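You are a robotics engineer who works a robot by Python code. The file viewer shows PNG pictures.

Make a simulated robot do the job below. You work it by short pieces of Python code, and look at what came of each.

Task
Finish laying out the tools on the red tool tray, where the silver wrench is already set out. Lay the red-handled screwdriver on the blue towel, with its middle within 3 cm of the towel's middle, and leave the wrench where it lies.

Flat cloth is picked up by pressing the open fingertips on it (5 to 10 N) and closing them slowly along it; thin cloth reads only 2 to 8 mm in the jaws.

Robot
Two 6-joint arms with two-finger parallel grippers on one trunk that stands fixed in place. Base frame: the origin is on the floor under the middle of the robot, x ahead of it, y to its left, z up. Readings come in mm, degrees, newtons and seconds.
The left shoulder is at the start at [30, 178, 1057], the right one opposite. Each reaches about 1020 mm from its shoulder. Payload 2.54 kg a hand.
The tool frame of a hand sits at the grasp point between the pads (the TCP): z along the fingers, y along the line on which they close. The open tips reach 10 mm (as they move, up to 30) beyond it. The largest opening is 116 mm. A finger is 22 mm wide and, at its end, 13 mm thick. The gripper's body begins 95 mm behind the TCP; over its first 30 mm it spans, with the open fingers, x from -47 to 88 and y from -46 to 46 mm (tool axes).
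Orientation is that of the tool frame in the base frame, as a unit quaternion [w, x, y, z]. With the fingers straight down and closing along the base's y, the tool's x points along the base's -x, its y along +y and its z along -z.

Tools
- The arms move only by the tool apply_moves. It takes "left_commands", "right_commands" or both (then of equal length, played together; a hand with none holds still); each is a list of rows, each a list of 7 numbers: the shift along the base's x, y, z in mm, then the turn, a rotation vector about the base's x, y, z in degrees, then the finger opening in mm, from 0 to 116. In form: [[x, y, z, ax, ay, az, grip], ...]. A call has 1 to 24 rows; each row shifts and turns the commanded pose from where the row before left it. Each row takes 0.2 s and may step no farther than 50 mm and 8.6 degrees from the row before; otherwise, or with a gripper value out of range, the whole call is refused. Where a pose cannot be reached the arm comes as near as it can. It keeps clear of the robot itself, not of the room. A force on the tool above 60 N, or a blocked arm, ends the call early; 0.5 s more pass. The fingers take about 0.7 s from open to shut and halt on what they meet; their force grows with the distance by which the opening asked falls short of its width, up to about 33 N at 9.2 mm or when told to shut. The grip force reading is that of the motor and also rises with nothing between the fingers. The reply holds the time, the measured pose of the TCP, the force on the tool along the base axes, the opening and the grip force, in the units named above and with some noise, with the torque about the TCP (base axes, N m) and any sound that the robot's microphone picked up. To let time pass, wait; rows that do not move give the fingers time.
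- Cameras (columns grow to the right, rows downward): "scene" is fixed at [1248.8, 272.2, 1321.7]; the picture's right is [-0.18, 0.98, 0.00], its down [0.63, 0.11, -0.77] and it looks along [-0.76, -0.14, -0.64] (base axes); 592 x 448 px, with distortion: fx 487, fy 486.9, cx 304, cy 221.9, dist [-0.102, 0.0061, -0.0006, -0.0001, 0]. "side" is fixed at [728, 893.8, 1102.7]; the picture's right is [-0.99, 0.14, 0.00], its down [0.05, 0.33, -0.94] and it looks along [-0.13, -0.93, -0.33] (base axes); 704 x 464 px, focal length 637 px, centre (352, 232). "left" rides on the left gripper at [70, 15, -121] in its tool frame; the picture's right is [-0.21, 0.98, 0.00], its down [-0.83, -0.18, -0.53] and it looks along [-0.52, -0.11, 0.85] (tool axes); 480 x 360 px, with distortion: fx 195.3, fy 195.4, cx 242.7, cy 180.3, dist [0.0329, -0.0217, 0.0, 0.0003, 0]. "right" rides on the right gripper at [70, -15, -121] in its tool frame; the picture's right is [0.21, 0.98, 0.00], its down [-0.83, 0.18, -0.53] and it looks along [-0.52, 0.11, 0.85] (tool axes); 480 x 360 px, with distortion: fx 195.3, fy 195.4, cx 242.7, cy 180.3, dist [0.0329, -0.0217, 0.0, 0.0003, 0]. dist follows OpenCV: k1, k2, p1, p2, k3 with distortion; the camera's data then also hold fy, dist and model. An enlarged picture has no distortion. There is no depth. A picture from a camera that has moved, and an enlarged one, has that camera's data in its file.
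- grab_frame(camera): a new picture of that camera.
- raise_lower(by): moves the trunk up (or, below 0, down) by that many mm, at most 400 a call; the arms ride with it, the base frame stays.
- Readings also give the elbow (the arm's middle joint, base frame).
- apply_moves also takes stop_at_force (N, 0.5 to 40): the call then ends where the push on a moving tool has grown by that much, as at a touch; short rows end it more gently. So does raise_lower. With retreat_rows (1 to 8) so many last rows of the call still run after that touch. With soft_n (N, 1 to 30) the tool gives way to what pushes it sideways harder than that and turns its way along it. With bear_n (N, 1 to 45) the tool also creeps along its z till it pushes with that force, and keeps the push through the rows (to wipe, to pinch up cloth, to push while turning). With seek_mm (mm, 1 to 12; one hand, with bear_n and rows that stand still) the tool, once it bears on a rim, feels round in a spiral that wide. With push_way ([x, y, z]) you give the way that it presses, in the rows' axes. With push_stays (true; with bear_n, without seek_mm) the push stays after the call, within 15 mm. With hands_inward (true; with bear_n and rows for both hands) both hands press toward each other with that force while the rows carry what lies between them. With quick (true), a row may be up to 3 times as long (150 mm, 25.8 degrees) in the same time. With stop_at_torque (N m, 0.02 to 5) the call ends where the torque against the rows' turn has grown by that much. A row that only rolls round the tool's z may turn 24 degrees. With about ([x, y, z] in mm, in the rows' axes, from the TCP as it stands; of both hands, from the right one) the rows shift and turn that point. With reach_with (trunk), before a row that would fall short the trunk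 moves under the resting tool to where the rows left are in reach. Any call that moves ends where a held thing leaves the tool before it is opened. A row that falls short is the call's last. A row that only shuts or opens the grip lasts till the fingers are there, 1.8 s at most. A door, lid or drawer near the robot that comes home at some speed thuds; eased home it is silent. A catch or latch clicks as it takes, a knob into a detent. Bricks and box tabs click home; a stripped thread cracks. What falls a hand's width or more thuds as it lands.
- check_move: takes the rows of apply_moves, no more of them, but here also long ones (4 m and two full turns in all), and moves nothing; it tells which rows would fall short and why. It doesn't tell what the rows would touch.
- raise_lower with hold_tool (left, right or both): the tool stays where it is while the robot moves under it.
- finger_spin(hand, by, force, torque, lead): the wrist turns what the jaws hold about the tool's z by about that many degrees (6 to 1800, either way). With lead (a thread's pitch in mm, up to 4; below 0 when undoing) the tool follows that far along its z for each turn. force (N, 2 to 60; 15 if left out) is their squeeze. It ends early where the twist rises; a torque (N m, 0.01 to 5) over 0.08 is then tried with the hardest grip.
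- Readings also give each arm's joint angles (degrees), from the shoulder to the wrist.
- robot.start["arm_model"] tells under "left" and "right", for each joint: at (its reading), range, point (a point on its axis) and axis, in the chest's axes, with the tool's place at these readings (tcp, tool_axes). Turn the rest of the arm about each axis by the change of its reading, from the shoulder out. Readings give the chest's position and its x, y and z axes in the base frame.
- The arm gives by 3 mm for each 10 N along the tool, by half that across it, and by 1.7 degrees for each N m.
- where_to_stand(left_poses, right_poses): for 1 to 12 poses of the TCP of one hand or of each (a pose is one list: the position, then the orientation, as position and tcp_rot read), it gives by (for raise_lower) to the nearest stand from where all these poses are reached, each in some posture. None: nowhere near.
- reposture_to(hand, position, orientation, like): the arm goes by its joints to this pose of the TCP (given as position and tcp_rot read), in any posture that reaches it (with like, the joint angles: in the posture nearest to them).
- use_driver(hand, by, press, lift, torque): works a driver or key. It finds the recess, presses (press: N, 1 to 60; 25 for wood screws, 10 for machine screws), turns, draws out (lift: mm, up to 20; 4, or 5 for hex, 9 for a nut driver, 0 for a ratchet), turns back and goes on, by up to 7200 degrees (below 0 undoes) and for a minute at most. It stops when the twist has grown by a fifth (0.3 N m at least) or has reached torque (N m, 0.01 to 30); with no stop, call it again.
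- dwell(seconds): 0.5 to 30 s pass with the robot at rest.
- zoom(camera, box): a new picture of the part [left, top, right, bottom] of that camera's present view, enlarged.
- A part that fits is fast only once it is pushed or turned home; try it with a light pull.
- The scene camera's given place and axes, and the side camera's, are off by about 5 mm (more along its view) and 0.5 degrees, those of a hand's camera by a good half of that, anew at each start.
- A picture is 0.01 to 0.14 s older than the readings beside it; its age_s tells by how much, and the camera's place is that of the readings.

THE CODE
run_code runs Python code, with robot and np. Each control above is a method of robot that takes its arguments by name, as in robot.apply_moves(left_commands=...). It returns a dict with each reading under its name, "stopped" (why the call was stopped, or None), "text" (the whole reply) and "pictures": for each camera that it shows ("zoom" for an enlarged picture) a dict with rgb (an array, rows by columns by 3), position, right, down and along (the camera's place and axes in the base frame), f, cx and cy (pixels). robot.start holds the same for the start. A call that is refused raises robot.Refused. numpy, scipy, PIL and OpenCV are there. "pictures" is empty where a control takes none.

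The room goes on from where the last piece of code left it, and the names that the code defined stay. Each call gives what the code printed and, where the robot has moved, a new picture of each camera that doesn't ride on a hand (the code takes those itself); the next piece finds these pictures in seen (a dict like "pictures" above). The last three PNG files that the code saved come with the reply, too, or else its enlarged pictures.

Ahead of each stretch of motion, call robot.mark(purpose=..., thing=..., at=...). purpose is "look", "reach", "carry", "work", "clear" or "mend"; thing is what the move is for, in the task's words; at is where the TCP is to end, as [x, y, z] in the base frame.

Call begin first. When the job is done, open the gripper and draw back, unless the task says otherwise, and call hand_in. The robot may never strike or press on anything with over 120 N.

Request:
begin()

```text
The code runs in /workdir/runs/start0.
time_s: 0.0
left_position: [394.2, 256.8, 979.8]
left_tcp_rot: [-0.001, 0.0, 1.0, 0.0]
left_wrist_force: [0.8, 0.3, 0.9]
left_moment: [0.02, 0.0, 0.01]
left_grip_width: 116.3
left_finger_force: 0.0
left_joint angles: [12.2, 0.3, 0.0, 124.3, 0.0, 89.9, -12.1]
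left_elbow: [32.4, 178.8, 1410.4]
right_position: [487.2, -82.3, 1015.7]
right_tcp_rot: [0.0, 0.0, 1.0, 0.0]
right_wrist_force: [0.4, -0.7, 0.8]
right_moment: [0.02, 0.0, 0.02]
right_grip_width: 115.6
right_finger_force: 0.0
right_joint angles: [-12.0, 11.3, 0.0, 115.4, 0.0, 89.8, 12.0]
right_elbow: [96.5, -162.8, 1402.5]
trunk travel left (down, up): [-105.0, 435.0]
chest position: [2.7, 0.7, 1056.3]
chest axes: [[1.0, 0.0004, -0.0021], [-0.0004, 1.0, -0.0004], [0.0021, 0.0004, 1.0]]
at 0 s; pictures: scene, side
```

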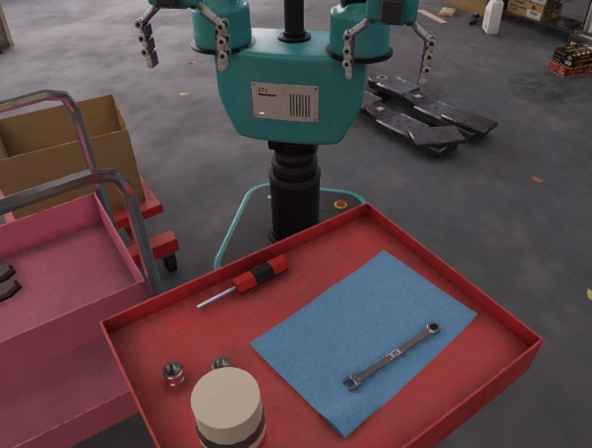

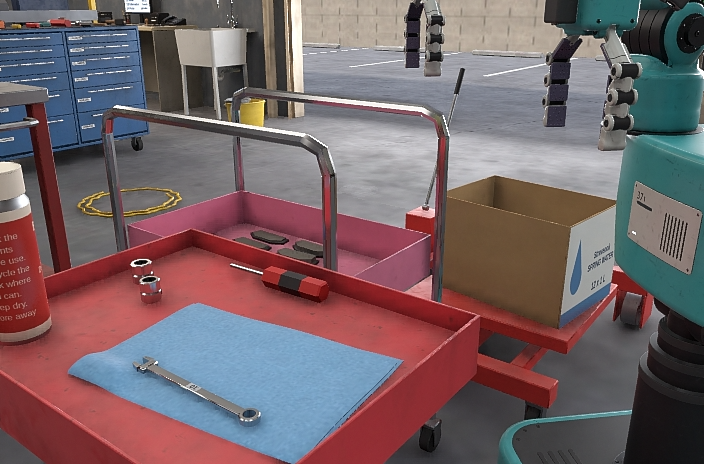

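```python
from PIL import Image
import cv2
print(robot.start.keys())
for k,p in robot.start['pictures'].items():
    print(k,{a:b for a,b in p.items() if a!='rgb'})
z1=robot.zoom(camera='scene',box=[180,230,320,335])['pictures']['zoom']
z2=robot.zoom(camera='side',box=[215,240,345,325])['pictures']['zoom']
z3=robot.zoom(camera='scene',box=[230,235,500,445])['pictures']['zoom']
print({a:b for a,b in z1.items() if a!='rgb'}, z1['rgb'].shape)
Image.fromarray(z1['rgb']).save('z1.png');Image.fromarray(z2['rgb']).save('z2.png');Image.fromarray(z3['rgb']).save('z3.png')
print(robot.start['arm_model'])
```

```text
dict_keys(['stopped', 'text', 'time_s', 'left_position', 'left_tcp_rot', 'left_wrist_force', 'left_moment', 'left_grip_width', 'left_finger_force', 'left_joint angles', 'left_elbow', 'right_position', 'right_tcp_rot', 'right_wrist_force', 'right_moment', 'right_grip_width', 'right_finger_force', 'right_joint angles', 'right_elbow', 'trunk travel left (down, up)', 'chest position', 'chest axes', 'pictures', 'arm_model'])
scene {'position': array([1248.8,  272.2, 1321.7]), 'right': array([-0.1788,  0.9839,  0.    ]), 'down': array([ 0.6258,  0.1137, -0.7716]), 'along': array([-0.7592, -0.138 , -0.6361]), 'f': 487.0, 'cx': 304.0, 'cy': 221.9, 'fy': 486.9, 'dist': array([-1.02e-01,  6.10e-03, -6.00e-04, -1.00e-04,  0.00e+00]), 'model': 'radial', 'age_s': 0.09}
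right {'position': array([ 416.1,  -96.2, 1137.7]), 'right': array([-0.2164,  0.9763,  0.0012]), 'down': array([0.8255, 0.1824, 0.5341]), 'along': array([ 0.5213,  0.1165, -0.8454]), 'f': 195.3, 'cx': 242.7, 'cy': 180.3, 'fy': 195.4, 'dist': array([ 0.0329, -0.0217,  0.    ,  0.0003,  0.    ]), 'model': 'radial', 'age_s': 0.03}
left {'position': array([ 326.5,  271.1, 1100.5]), 'right': array([2.138e-01, 9.769e-01, 2.000e-04]), 'down': array([ 0.8267, -0.1811,  0.5328]), 'along': array([ 0.5205, -0.1137, -0.8463]), 'f': 195.3, 'cx': 242.7, 'cy': 180.3, 'fy': 195.4, 'dist': array([ 0.0329, -0.0217,  0.    ,  0.0003,  0.    ]), 'model': 'radial', 'age_s': 0.044}
side {'position': array([ 728. ,  893.8, 1102.7]), 'right': array([-0.9904,  0.1383,  0.    ]), 'down': array([ 0.0461,  0.3299, -0.9429]), 'along': array([-0.1304, -0.9338, -0.3331]), 'f': 637.4, 'cx': 352.0, 'cy': 232.0, 'age_s': 0.077}
{'position': array([1248.8,  272.2, 1321.7]), 'right': array([-0.1788,  0.9839,  0.    ]), 'down': array([ 0.6258,  0.1137, -0.7716]), 'along': array([-0.7592, -0.138 , -0.6361]), 'f': 2035.0, 'cx': 524.6, 'cy': -31.3, 'age_s': 0.09} (450, 592, 3)
{'left': {'at': [12.15, 0.27, 0.0, 124.31, 0.01, 89.93, -12.13], 'range': [[-129.0, 129.0], [-52.0, 84.0], [0.0, 0.0], [28.0, 167.0], [-164.0, 164.0], [-115.0, 115.0], [-172.0, 172.0]], 'point': [[28.1, 177.8, -162.3], [27.7, 177.7, 1.4], [28.0, 177.8, 107.5], [28.6, 177.9, 355.0], [292.6, 234.7, 171.7], [390.4, 255.8, 171.9], [390.6, 255.8, 106.9]], 'axis': [[-0.0021, -0.0004, 1.0], [0.0, 0.0, 0.0], [0.0, 0.0, 0.0], [0.0, 0.0, 0.0], [-0.9776, -0.2105, -0.0022], [-0.2105, 0.9776, -0.0002], [-0.0033, -0.0005, 1.0]], 'slides': [False, False, False, False, False, False, False], 'tcp': [391.2, 255.9, -73.1], 'tool_axes': [[-1.0, -0.0004, -0.0033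], [-0.0004, 1.0, 0.0005], [0.0033, 0.0005, -1.0]]}, 'right': {'at': [-11.99, 11.33, 0.0, 115.45, -0.01, 89.85, 11.97], 'range': [[-129.0, 129.0], [-52.0, 84.0], [0.0, 0.0], [28.0, 167.0], [-164.0, 164.0], [-115.0, 115.0], [-172.0, 172.0]], 'point': [[28.1, -178.5, -162.4], [27.7, -178.6, 1.3], [47.9, -174.3, 105.4], [94.9, -164.3, 348.2], [383.5, -103.0, 208.6], [481.3, -82.2, 208.8], [481.7, -82.1, 143.8]], 'axis': [[0.0021, 0.0004, -1.0], [0.0, 0.0, 0.0], [0.0, 0.0, 0.0], [0.0, 0.0, 0.0], [0.9782, 0.2078, 0.0022], [-0.2078, 0.9782, -0.0003], [0.0048, 0.0007, -1.0]], 'slides': [False, False, False, False, False, False, False], 'tcp': [482.5, -82.0, -36.2], 'tool_axes': [[-1.0, -0.0005, -0.0048], [-0.0005, 1.0, 0.0007], [0.0048, 0.0007, -1.0]]}}
at 0 s; pictures: z1.png, z2.png, z3.png
```

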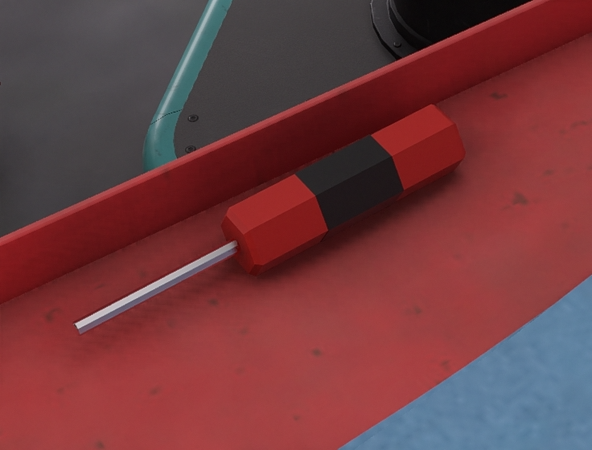

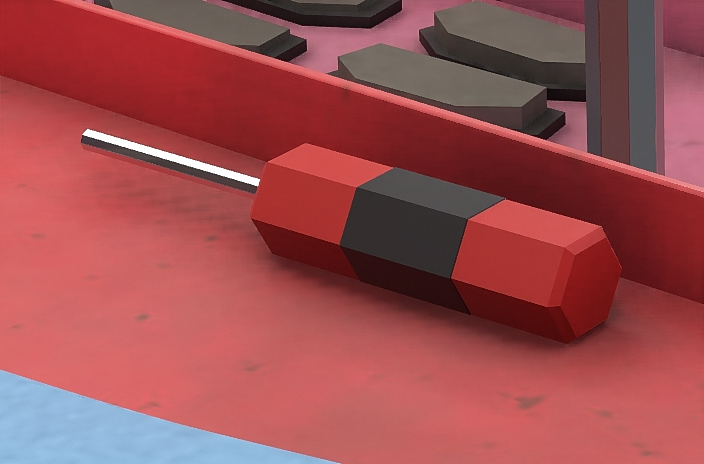

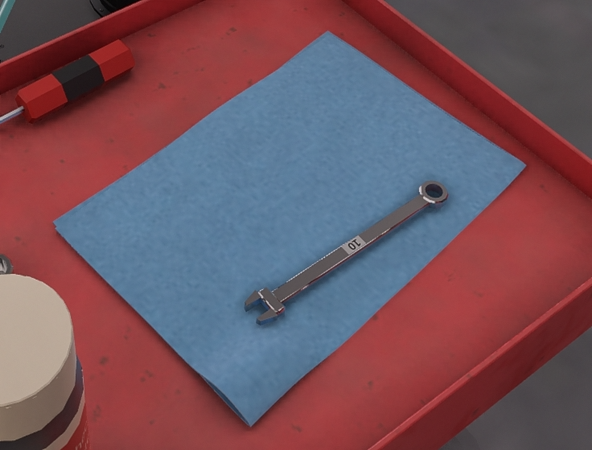

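```python
def ray(p,uv):
    u,v=uv
    if 'dist' in p:
        K=np.array([[p['f'],0,p['cx']],[0,p.get('fy',p['f']),p['cy']],[0,0,1]])
        x,y=cv2.undistortPoints(np.array([[[u,v]]],float),K,np.array(p['dist']))[0,0]
    else:
        x=(u-p['cx'])/p['f'];y=(v-p['cy'])/p['f']
    d=p['right']*x+p['down']*y+p['along']
    return np.array(p['position'],float),d/np.linalg.norm(d)
def tri(*obs):
    A=np.zeros((3,3));b=np.zeros(3);rs=[]
    for p,uv in obs:
        o,d=ray(p,uv);M=np.eye(3)-np.outer(d,d);A+=M;b+=M@o;rs.append((o,M))
    X=np.linalg.solve(A,b)
    return X.round(1),[round(float(np.linalg.norm(M@(X-o))),1) for o,M in rs]
def onz(p,uv,z):
    o,d=ray(p,uv);return (o+d*(z-o[2])/d[2]).round(1)
def proj(p,X):
    v=np.array(X,float)-p['position'];x=v@p['right']/(v@p['along']);y=v@p['down']/(v@p['along'])
    if 'dist' in p:
        k1,k2,p1,p2,k3=p['dist'];r=x*x+y*y;s=1+k1*r+k2*r*r+k3*r**3
        x,y=x*s+2*p1*x*y+p2*(r+2*x*x),y*s+p1*(r+2*y*y)+2*p2*x*y
    return np.array([p['cx']+p['f']*x,p['cy']+p.get('fy',p['f'])*y]).round(1)
S=robot.start['pictures']['scene'];D=robot.start['pictures']['side']
print('tip',tri((z1,(78,328)),(z2,(84,139))))
print('shaft base',tri((z1,(238,246)),(z2,(262,186))))
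print('black top 1',tri((z1,(296,174)),(z2,(391,166))))
print('black top 2',tri((z1,(317,196)),(z2,(358,188))))
print('black top 3',tri((z1,(371,135)),(z2,(505,199))))
print('black top 4',tri((z1,(392,157)),(z2,(470,219))))
print('black side 1',tri((z1,(328,231)),(z2,(341,245))))
print('black side 2',tri((z1,(404,190)),(z2,(452,278))))
print('towel',tri((S,(251,343)),(D,(196,303))),tri((S,(384,250)),(D,(404,361))),tri((S,(345,437)),(D,(68,373))))
print('tray',tri((S,(101,321)),(D,(191,230))),tri((S,(366,203)),(D,(479,316))))
print('wrench ring',tri((S,(433,328)),(D,(250,415))))
z4=robot.zoom(camera='side',box=[50,250,420,464])['pictures']['zoom']
Image.fromarray(z4['rgb']).save('z4.png')
for k in ['left','right']:
    Image.fromarray(robot.start['pictures'][k]['rgb']).resize((960,720),Image.LANCZOS).save(k+'.png')
```

```text
tip (array([787.6,  19.8, 744.5]), [4.7, 4.7])
shaft base (array([740.5,  67.5, 748. ]), [4.9, 4.9])
black top 1 (array([707.8,  82.2, 757.5]), [5.2, 5.2])
black top 2 (array([716.6,  92.9, 756.4]), [5.4, 5.4])
black top 3 (array([680.6, 105.7, 756.8]), [5.2, 5.2])
black top 4 (array([690.2, 116.5, 756.4]), [5.6, 5.6])
black side 1 (array([721.7,  97.7, 743.2]), [5.5, 5.5])
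black side 2 (array([695.2, 122. , 743.6]), [5.4, 5.4])
towel (array([829.6, 115.3, 732.6]), [4.8, 4.8]) (array([590.4, 297.5, 732.9]), [5.3, 5.3]) (array([950. , 268.7, 732.5]), [4.6, 4.6])
tray (array([ 854.2, -107.9,  758.8]), [3.8, 3.8]) (array([492.6, 255.4, 759.6]), [5.2, 5.2])
wrench ring (array([757.1, 379.8, 737.5]), [5.9, 5.9])
at 0 s; pictures: z4.png, left.png, right.png
```

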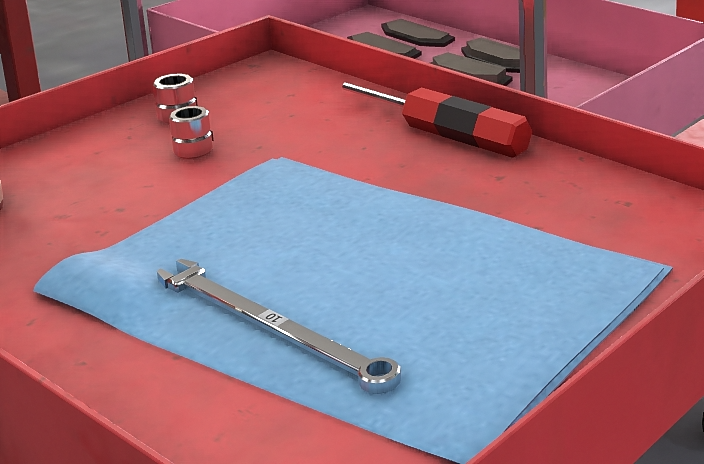

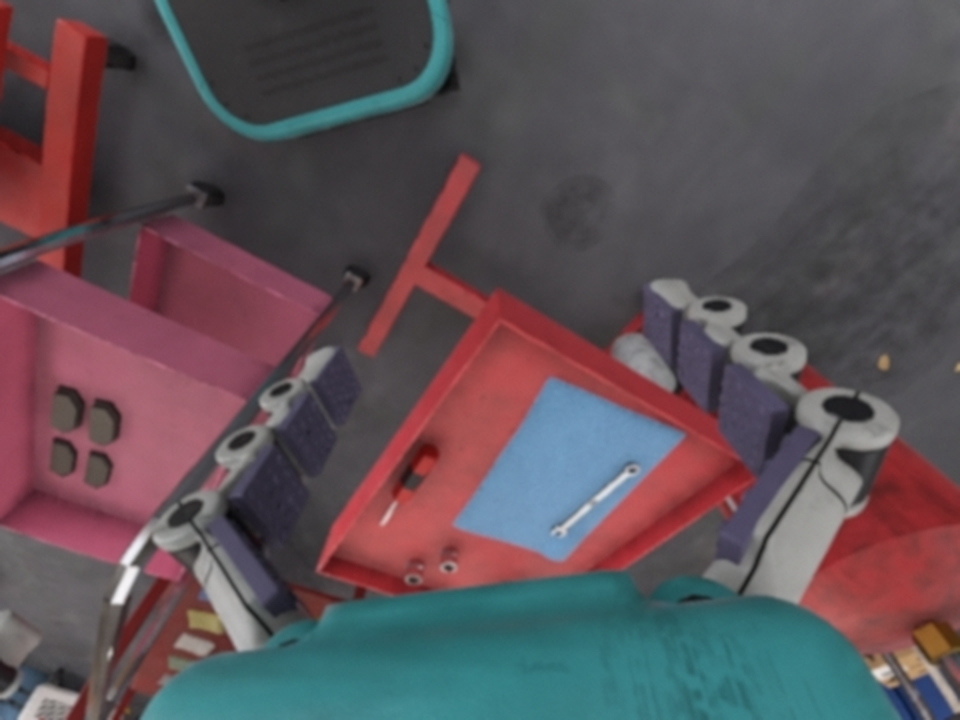

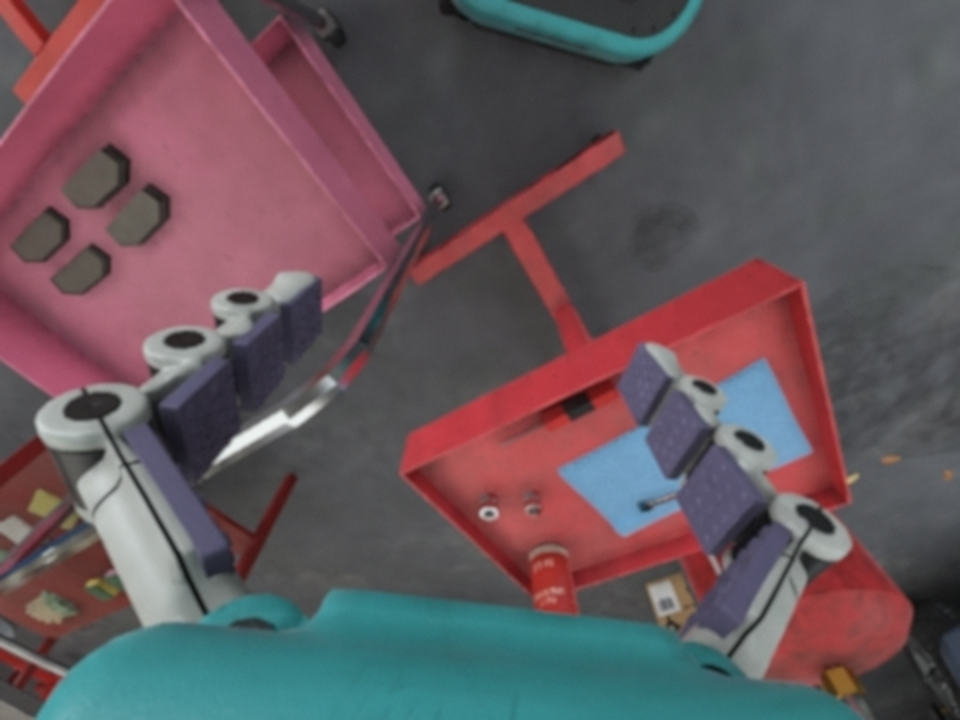

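```python
zl=robot.zoom(camera='left',box=[150,140,390,320])['pictures']['zoom']
zr=robot.zoom(camera='right',box=[190,120,430,300])['pictures']['zoom']
zl2=robot.zoom(camera='left',box=[155,205,275,295])['pictures']['zoom']
for n,z in [('a',zl),('b',zr),('c',zl2)]:
    print(z['rgb'].shape)
    Image.fromarray(z['rgb']).resize((z['rgb'].shape[1]*2,z['rgb'].shape[0]*2),Image.LANCZOS).save(n+'.png')
```

```text
(358, 480, 3)
(358, 480, 3)
(358, 480, 3)
at 0 s; pictures: a.png, b.png, c.png
```

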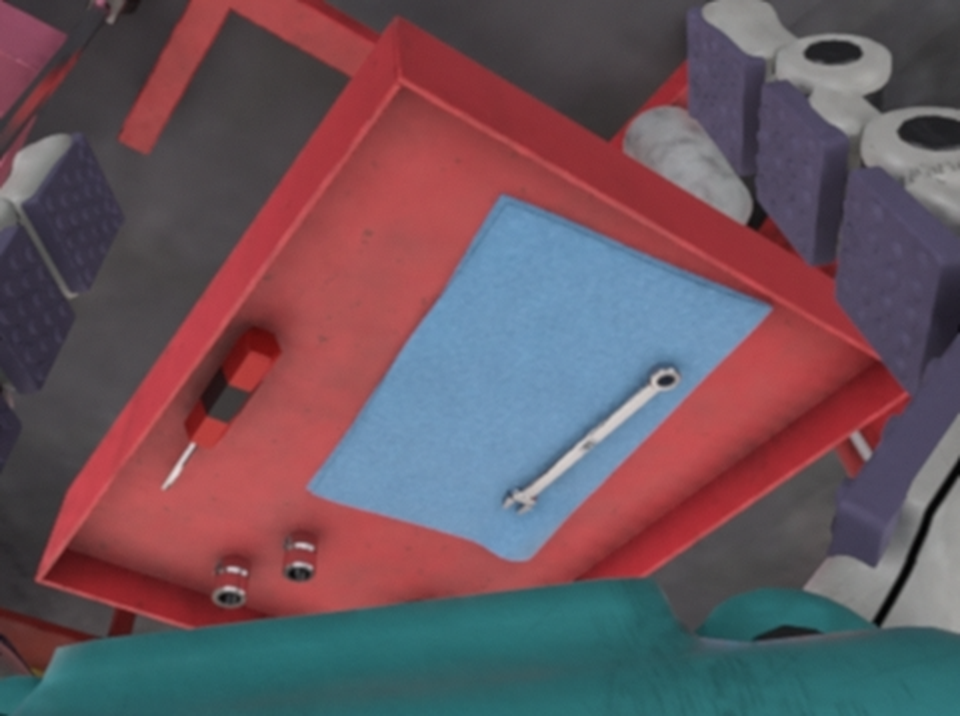

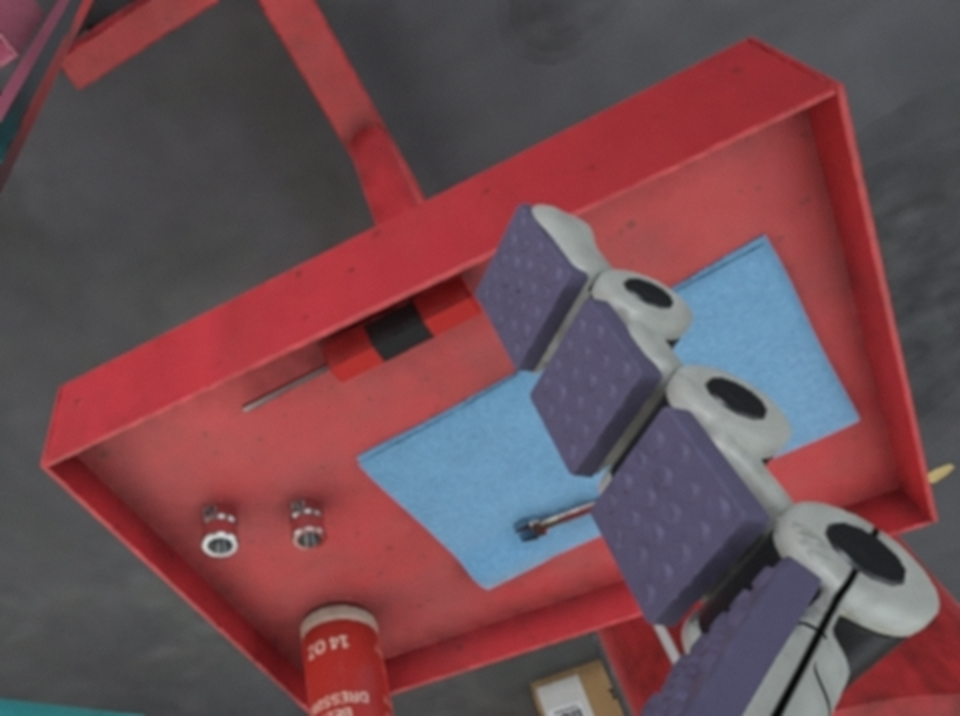

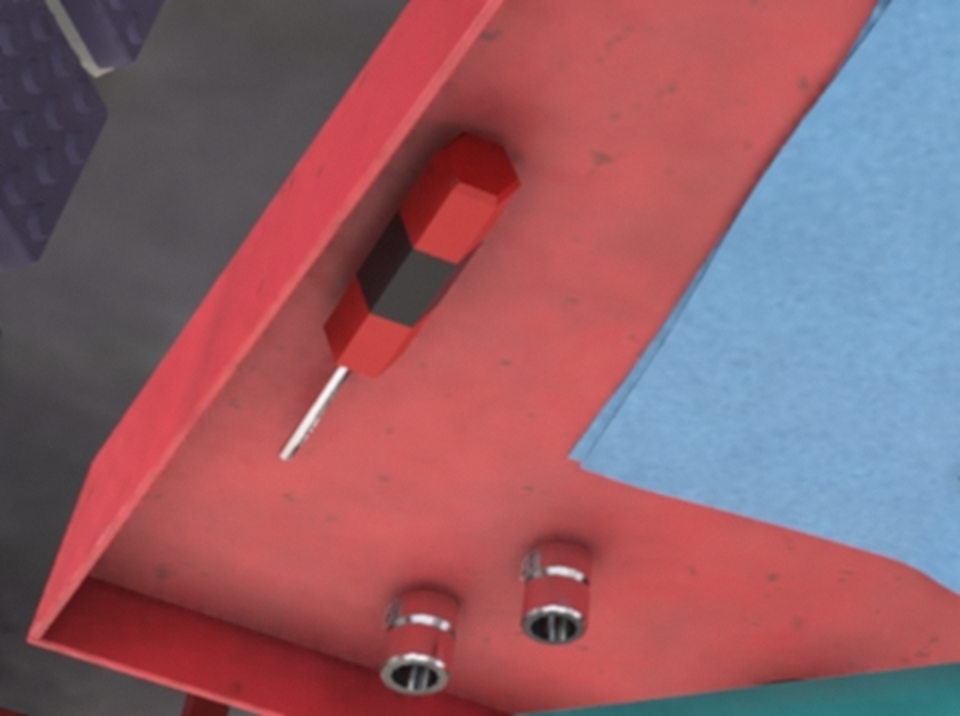

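```python
from scipy.optimize import least_squares
from scipy.spatial.transform import Rotation as R
h=lambda u,v:(u/2,v/2)
obs={
'tip':[('S',z1,(78,328)),('D',z2,(84,139)),('L',zl2,h(285,458)),('R',zr,h(244,409))],
'bt1':[('S',z1,(296,174)),('D',z2,(391,166)),('L',zl2,h(369,313))],
'bt2':[('S',z1,(317,196)),('D',z2,(358,188)),('L',zl2,h(411,326)),('R',zr,h(385,361))],
'bt3':[('S',z1,(371,135)),('D',z2,(505,199)),('L',zl2,h(414,249))],
'bt4':[('S',z1,(392,157)),('D',z2,(470,219)),('L',zl2,h(457,264)),('R',zr,h(432,336))],
'bs1':[('S',z1,(328,231)),('D',z2,(341,245))],
'bs2':[('S',z1,(404,190)),('D',z2,(452,278))],
'tA':[('S',z3,(54,224)),('D',z4,(277,157)),('L',zl,h(309,488)),('R',zr,h(359,460))],
'tB':[('S',z3,(328,31)),('D',z4,(672,266)),('L',zl,h(502,197)),('R',zr,h(765,236))],
'tC':[('S',z3,(526,165)),('L',zl,h(772,308)),('R',zr,h(859,419))],
'tD':[('S',z3,(251,427)),('D',z4,(34,290)),('R',zr,h(488,590))],
'ring':[('S',z3,(433,190)),('D',z4,(380,368)),('L',zl,h(665,379))],
'r1':[('S',S,(101,321)),('D',z4,(269,16)),('L',zl,h(38,580)),('R',zr,h(43,465))],
'r2':[('S',S,(366,203)),('D',D,(479,316)),('L',zl,h(401,81)),('R',zr,h(840,88))],
'r3':[('S',S,(543,341)),('L',zl,h(910,398)),('R',zr,h(936,520))],
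'so1':[('D',z4,(173,79)),('L',zl2,h(414,675)),('R',zr,h(220,545)),('S',S,(172,369))],
'so2':[('D',z4,(189,112)),('L',zl2,h(555,625)),('R',zr,h(309,537))],
}
def proj0(p,X):
    v=np.array(X,float)-p['position'];x=v@p['right']/(v@p['along']);y=v@p['down']/(v@p['along'])
    if 'dist' in p:
        k1,k2,p1,p2,k3=p['dist'];r=x*x+y*y;s=1+k1*r+k2*r*r+k3*r**3
        x,y=x*s+2*p1*x*y+p2*(r+2*x*x),y*s+p1*(r+2*y*y)+2*p2*x*y
    return np.array([p['cx']+p['f']*x,p['cy']+p.get('fy',p['f'])*y])
def adj(p,c):
    q=dict(p);B=np.array([p['right'],p['down'],p['along']]).T
    B2=B@R.from_rotvec(np.radians(c[3:])).as_matrix()
    q['position']=p['position']+B@c[:3];q['right'],q['down'],q['along']=B2.T
    return q
def bundle(obs):
    cams=['S','D','L','R'];names=list(obs)
    sig={'S':[4,4,7,.4,.4,.4],'D':[4,4,7,.4,.4,.4],'L':[2.5,2.5,3,.25,.25,.25],'R':[2.5,2.5,3,.25,.25,.25]}
    x0=np.concatenate([np.zeros(24)]+[tri(*[(p,uv) for c,p,uv in obs[n]])[0] for n in names])
    def res(x):
        C={c:x[6*i:6*i+6] for i,c in enumerate(cams)};r=[C[c]/np.array(sig[c]) for c in cams]
        for i,n in enumerate(names):
            X=x[24+3*i:27+3*i]
            for c,p,uv in obs[n]:
                dep=(X-p['position'])@p['along']
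                r.append((proj0(adj(p,C[c]),X)-uv)/np.hypot(1.0,0.5*p['f']/dep))
        return np.concatenate(r)
    s=least_squares(res,x0,loss='soft_l1')
    C={c:s.x[6*i:6*i+6] for i,c in enumerate(cams)}
    P={n:s.x[24+3*i:27+3*i] for i,n in enumerate(names)}
    print('rms',np.sqrt(np.mean(s.fun**2)),'max',abs(s.fun).max())
    for c in C:print(c,C[c].round(2))
    for n in P:print(n,P[n].round(1))
    return C,P
C,P=bundle(obs)
rim=(P['r2']-P['r1'])[:2];rim/=np.linalg.norm(rim);nr=np.array([rim[1],-rim[0]])
hc=np.mean([P[k] for k in ['bt1','bt2','bt3','bt4']],0)
ax=(P['tip']-hc)[:2];print('handle top centre',hc,'len to tip',np.linalg.norm(ax),'ang',np.degrees(np.arctan2(ax[1],ax[0])),'rim ang',np.degrees(np.arctan2(-rim[1],-rim[0])),'dist to rim',(hc-P['r1'])[:2]@nr)
tc=np.mean([P[k] for k in ['tA','tB','tC','tD']],0);print('towel mid',tc)
print('wrench jaw',onz(adj(z3,C['S']),(258,308),P['ring'][2]),onz(adj(z3,C['S']),(255,291),P['ring'][2]))
print('handle ends',onz(adj(z1,C['S']),(444,113),hc[2]),onz(adj(z1,C['S']),(237,220),hc[2]))
print('can top',tri((adj(S,C['S']),(226,396)),(adj(D,C['D']),(-5,166))))
print('cart bar',tri((adj(S,C['S']),(112,176)),(adj(D,C['D']),(308,141))))
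```

```text
rms 0.7667029858962754 max 4.886698803305116
S [-2.39 -0.9  -1.45  0.25 -0.49 -0.15]
D [-3.59  0.46  0.6  -0.14 -0.11 -0.07]
L [-1.22 -1.61 -5.73 -0.04 -0.07  0.04]
R [ 1.51  0.8   3.85 -0.02 -0.   -0.06]
tip [790.   11.4 742.7]
bt1 [709.1  73.4 755.4]
bt2 [718.2  84.6 754.7]
bt3 [682.   97.3 755.2]
bt4 [691.8 108.2 754.8]
bs1 [723.2  89.5 741.3]
bs2 [696.6 113.6 741.7]
tA [832.2 108.5 731. ]
tB [591.1 288.3 731.6]
tC [714.3 444.7 731.3]
tD [952.7 264.4 731.3]
ring [757.4 374.3 738.3]
r1 [ 857.4 -116.4  758.2]
r2 [492.4 247.6 758.7]
r3 [777.4 526.2 762. ]
so1 [914.   22.4 758.9]
so2 [892.3  86.5 758.5]
handle top centre [700.26903939  90.87471691 755.02148891] len to tip 119.81187881185166 ang -41.528889816139674 rim ang -44.92535227744944 dist to rim 35.81197573226654
towel mid [772.56422357 276.45248261 731.28653762]
wrench jaw [876.8 259.5 738.3] [864.6 256.1 738.3]
handle ends [663.8 123.1 755. ] [736.7  58.  755. ]
can top (array([1031.7,  155.2,  932.3]), [2.4, 2.4])
cart bar (array([ 661.4, -165.5,  885.6]), [1.9, 1.9])
at 0 s; pictures: none, as the robot has not moved
```

```python
f1=robot.zoom(camera='scene',box=[330,0,450,95])['pictures']['zoom']
f2=robot.zoom(camera='side',box=[500,20,700,160])['pictures']['zoom']
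f3=robot.zoom(camera='scene',box=[80,290,180,365])['pictures']['zoom']
for n,z in [('a',f1),('b',f2),('c',f3)]:
    print(z['rgb'].shape)
    Image.fromarray(z['rgb']).resize((z['rgb'].shape[1]*2,z['rgb'].shape[0]*2),Image.LANCZOS).save(n+'.png')
print(proj(adj(f1,C['S']),robot.start['left_position'])*2,proj(adj(f2,C['D']),robot.start['left_position'])*2,f1['f'],f2['f'])
```

```text
(450, 592, 3)
(464, 704, 3)
(450, 592, 3)
[543.4 704.2] [617.4 710.6] 2166.1 2112.6
at 0 s; pictures: a.png, b.png, c.png
```

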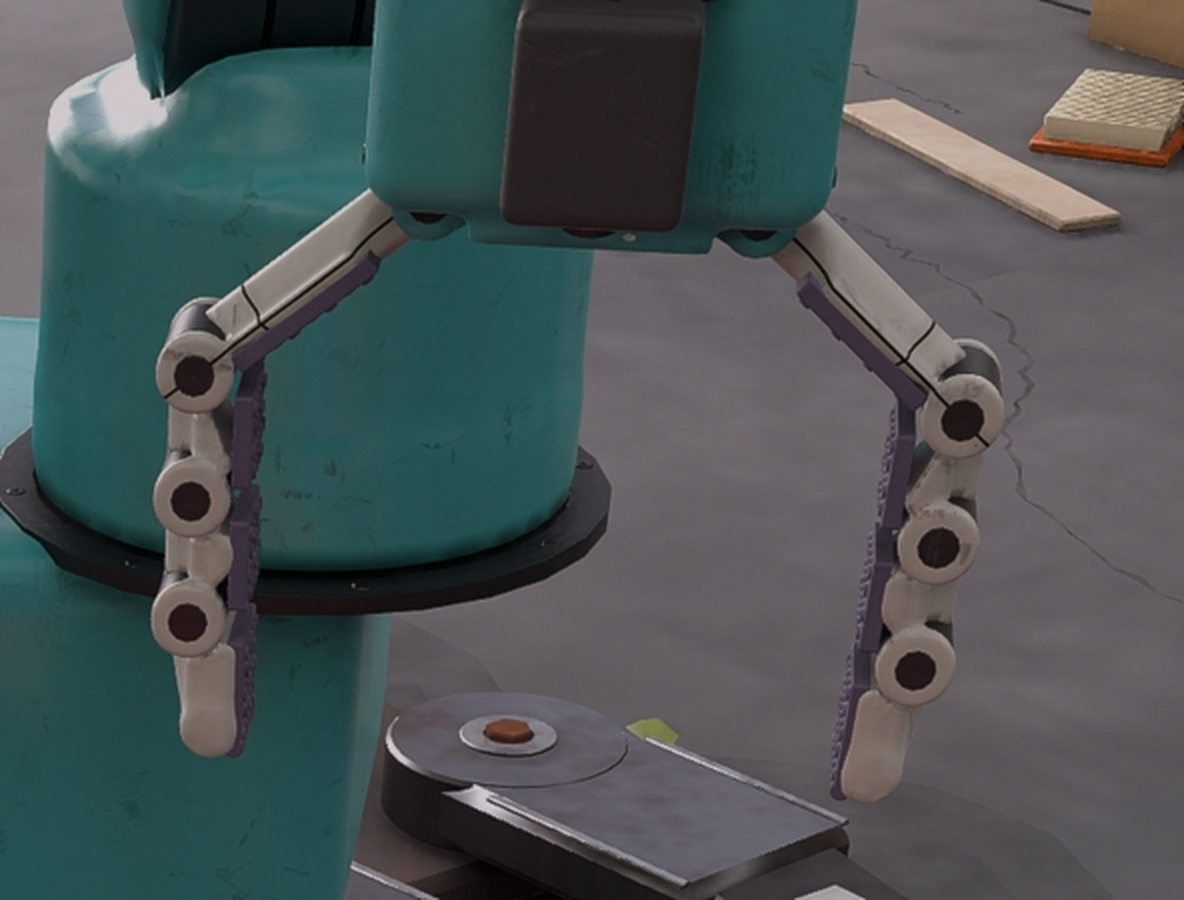

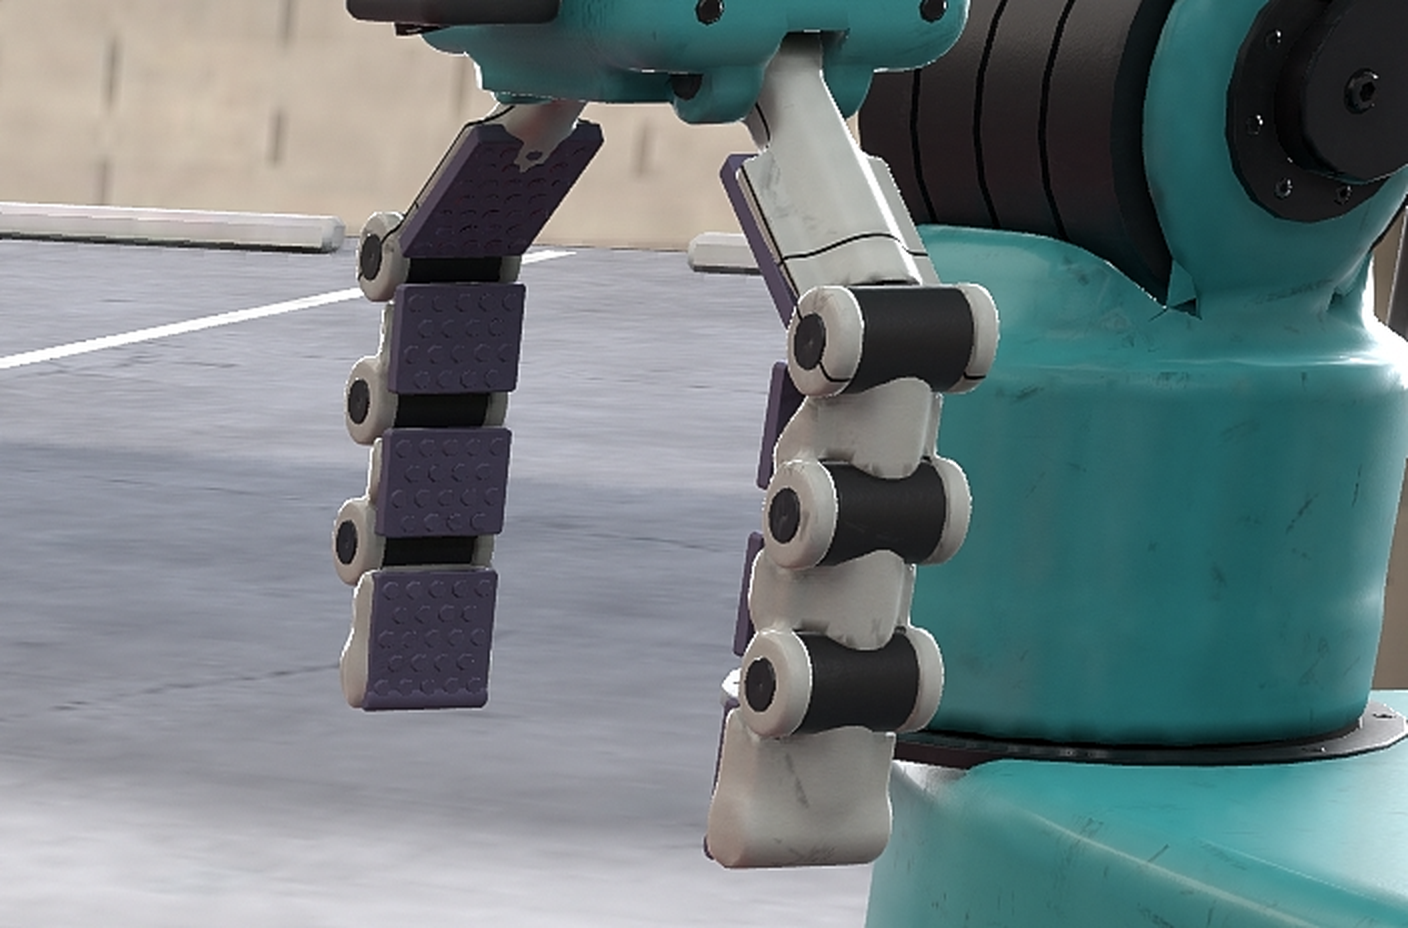

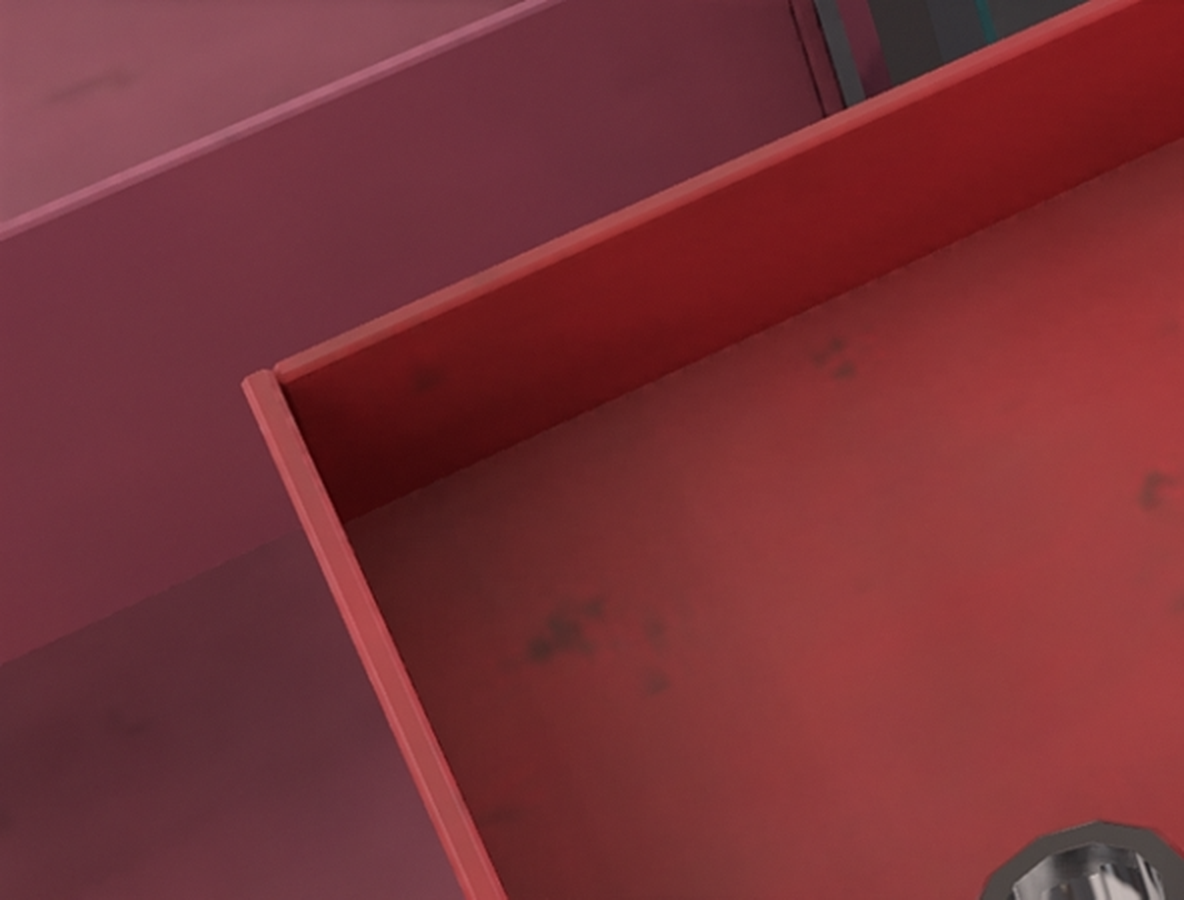

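```python
def Rq(q): return R.from_quat([q[1],q[2],q[3],q[0]])
def qR(r): x,y,z,w=r.as_quat(); return [float(w),float(x),float(y),float(z)]
Rdown=Rq([0,0,1,0])
def ori(yaw,tilt):
    return R.from_euler('z',yaw,degrees=True)*R.from_euler('x',-tilt,degrees=True)*Rdown
cmd={'p':np.array(robot.start['left_position'],float),'r':Rdown,'g':116.}
def bez(pts,s):
    pts=[np.array(p,float) for p in pts]
    while len(pts)>1: pts=[a*(1-s)+b*s for a,b in zip(pts[:-1],pts[1:])]
    return pts[0]
sm=lambda t:(lambda t:t*t*(3-2*t))(np.clip(t,0,1))
def plan(via,r1,g1,n,rw=(0,1),gw=(0,1)):
    p0,r0,g0=cmd['p'],cmd['r'],cmd['g'];rv=np.degrees((r1*r0.inv()).as_rotvec());rows=[];pp=p0;sp=0
    for i in range(1,n+1):
        t=i/n;p=bez([p0]+list(via),sm(t));s=sm((t-rw[0])/(rw[1]-rw[0]))
        g=g0+(g1-g0)*np.clip((t-gw[0])/(gw[1]-gw[0]),0,1)
        rows.append([float(v) for v in [*(p-pp),*(rv*(s-sp)),g]]);pp=p;sp=s
    return rows
def go(rows,**k):
    r=robot.apply_moves(left_commands=rows,**k)
    for w in rows:
        cmd['p']=cmd['p']+np.array(w[:3]);cmd['r']=R.from_rotvec(np.radians(w[3:6]))*cmd['r'];cmd['g']=w[6]
    print('stopped',r['stopped'],'cmd',cmd['p'].round(1));print({k:v for k,v in r.items() if k.startswith('left') or 'sound' in k or k=='time_s'})
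    if r['stopped']: print(r['text'])
    return r
yaw=-41.5;a=np.array([np.cos(np.radians(yaw)),np.sin(np.radians(yaw)),0]);nn=np.array([-a[1],a[0],0])
Rg=ori(yaw,10);zt=Rg.apply([0,0,1]);print(Rg.as_matrix().T.round(3))
H=np.array([hc[0],hc[1],742.]);G=H+10*a-23*zt;PG=G-45*zt
print(G,PG)
rows=plan([PG-90*zt+np.array([-25,15,0]),PG],Rg,36,16,rw=(0,.9),gw=(.1,.7))
print(np.round(rows,1),np.linalg.norm(np.array(rows)[:,:3],axis=1).max())
print(robot.check_move(left_commands=rows)['text'])
for t in (0,5,10):
    Rp=ori(-40,t);T=np.array([tc[0],tc[1],744.5])-15*a-23*Rp.apply([0,0,1])
    print(t,T,robot.check_move(left_commands=[[*(T-cmd['p']),*np.degrees((Rp*cmd['r'].inv()).as_rotvec()),36]])['text'])
Sa=adj(f3,C['S']);print('rim inner top',[(onz(Sa,h(*uv),758.3)-H)[:2]@nr for uv in [(282,381),(1150,3)]],'outer',[(onz(Sa,h(*uv),758.3)-H)[:2]@nr for uv in [(280,361),(1100,0)]],'foot',[(onz(Sa,h(*uv),728.5)-H)[:2]@nr for uv in [(345,523),(1183,141)]])
Sa=adj(z1,C['S']);print('near: inner top',(onz(Sa,(300,112),758.3)-H)[:2]@nr,'foot',[(onz(Sa,uv,728.5)-H)[:2]@nr for uv in [(0,303),(590,34)]])
```

```text
[[-0.749  0.663 -0.   ]
 [ 0.653  0.738 -0.174]
 [-0.115 -0.13  -0.985]]
[710.40504017  87.23977673 764.65057832] [715.58286454  93.09224256 808.9669272 ]
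[[ 6.900e+00 -3.100e+00 -1.800e+00 -1.000e-01  0.000e+00 -6.000e-01
   1.160e+02]
 [ 1.900e+01 -8.500e+00 -5.200e+00 -4.000e-01  1.000e-01 -1.600e+00
   1.127e+02]
 [ 2.830e+01 -1.280e+01 -8.200e+00 -6.000e-01  2.000e-01 -2.500e+00
   1.043e+02]
 [ 3.460e+01 -1.580e+01 -1.060e+01 -7.000e-01  3.000e-01 -3.200e+00
   9.600e+01]
 [ 3.780e+01 -1.750e+01 -1.260e+01 -9.000e-01  3.000e-01 -3.700e+00
   8.770e+01]
 [ 3.830e+01 -1.800e+01 -1.420e+01 -9.000e-01  4.000e-01 -4.100e+00
   7.930e+01]
 [ 3.630e+01 -1.750e+01 -1.530e+01 -1.000e+00  4.000e-01 -4.300e+00
   7.100e+01]
 [ 3.250e+01 -1.620e+01 -1.590e+01 -1.000e+00  4.000e-01 -4.300e+00
   6.270e+01]
 [ 2.740e+01 -1.430e+01 -1.600e+01 -1.000e+00  4.000e-01 -4.200e+00
   5.430e+01]
 [ 2.170e+01 -1.200e+01 -1.560e+01 -9.000e-01  3.000e-01 -3.900e+00
   4.600e+01]
 [ 1.600e+01 -9.600e+00 -1.470e+01 -8.000e-01  3.000e-01 -3.400e+00
   3.770e+01]
 [ 1.080e+01 -7.300e+00 -1.320e+01 -6.000e-01  2.000e-01 -2.800e+00
   3.600e+01]
 [ 6.500e+00 -5.200e+00 -1.120e+01 -5.000e-01  2.000e-01 -2.000e+00
   3.600e+01]
 [ 3.400e+00 -3.400e+00 -8.700e+00 -2.000e-01  1.000e-01 -1.000e+00
   3.600e+01]
 [ 1.400e+00 -1.900e+00 -5.600e+00 -0.000e+00  0.000e+00 -1.000e-01
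   3.600e+01]
 [ 4.000e-01 -6.000e-01 -2.000e+00 -0.000e+00  0.000e+00 -0.000e+00
   3.600e+01]] 44.6414416177675
every row is in reach
0 [761.32988776 286.39178334 767.5       ] every row is in reach
5 [762.61840828 287.9273823  767.41247806] every row is in reach
10 [763.89712239 289.45129443 767.15057832] left hand would fall short: row 1 (row 1: joint 2 at its end (1 is at the shoulder); short by 8.0 mm and 1.0 degrees; the last pose is in reach with the trunk moved by -50.0 mm; with reach_with the robot looks for a place from which the rows are in reach)
rim inner top [np.float64(-33.38611349041553), np.float64(-31.88553814823198)] outer [np.float64(-36.92053889238547), np.float64(-36.34758498583429)] foot [np.float64(-33.173521009709845), np.float64(-32.66326282212053)]
near: inner top -33.40755495549055 foot [np.float64(-34.218896420452644), np.float64(-33.43092211617263)]
at 0 s; pictures: scene, side
```

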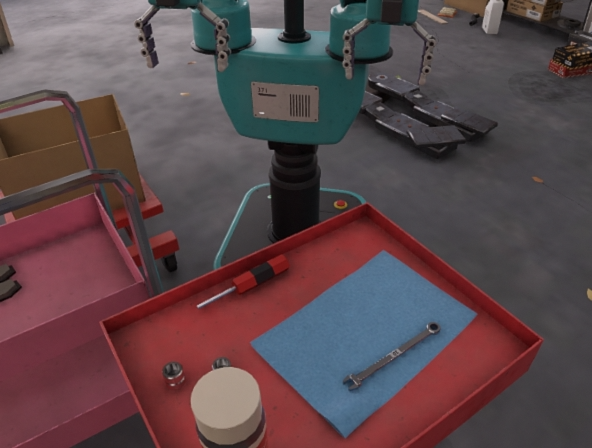

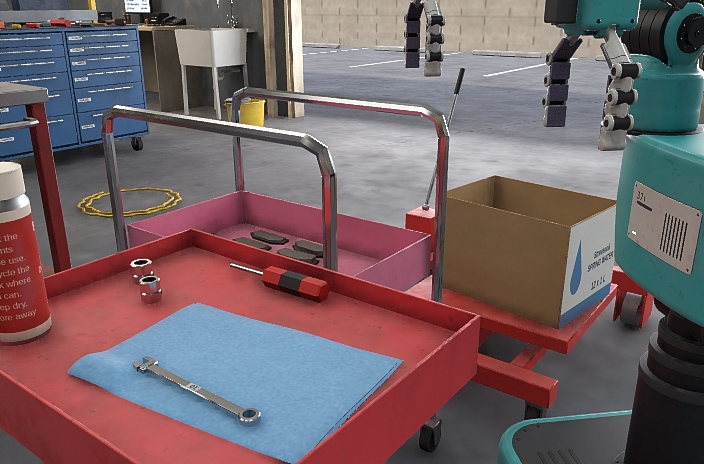

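```python
robot.mark(purpose='reach',thing='red-handled screwdriver',at=[float(v) for v in G])
r=go(rows)
L1=robot.grab_frame(camera='left')['pictures']['left']
L1z=robot.zoom(camera='left',box=[170,90,330,210])['pictures']['zoom']
s1=robot.zoom(camera='scene',box=[190,200,330,310])['pictures']['zoom']
d1=robot.zoom(camera='side',box=[200,190,380,310])['pictures']['zoom']
def sv(n,z,k=2): Image.fromarray(z['rgb']).resize((z['rgb'].shape[1]*k,z['rgb'].shape[0]*k),Image.LANCZOS).save(n+'.png')
sv('a',L1z);sv('b',s1);sv('c',d1)
```

```text
stopped None cmd [715.6  93.1 809. ]
{'time_s': 4.3, 'left_position': [717.1, 92.8, 808.1], 'left_tcp_rot': [-0.031, 0.352, 0.932, -0.082], 'left_wrist_force': [0.0, -0.7, 0.1], 'left_moment': [-0.01, 0.02, -0.02], 'left_grip_width': 34.8, 'left_finger_force': 0.0, 'left_joint angles': [-4.3, 65.7, 0.0, 117.0, 8.1, 95.8, -36.7], 'left_elbow': [352.1, 154.3, 1203.3], "left joints allow a turn about the tool's z of": [130.0, -200.0]}
at 4 s; pictures: scene, side, a.png, b.png, c.png
```

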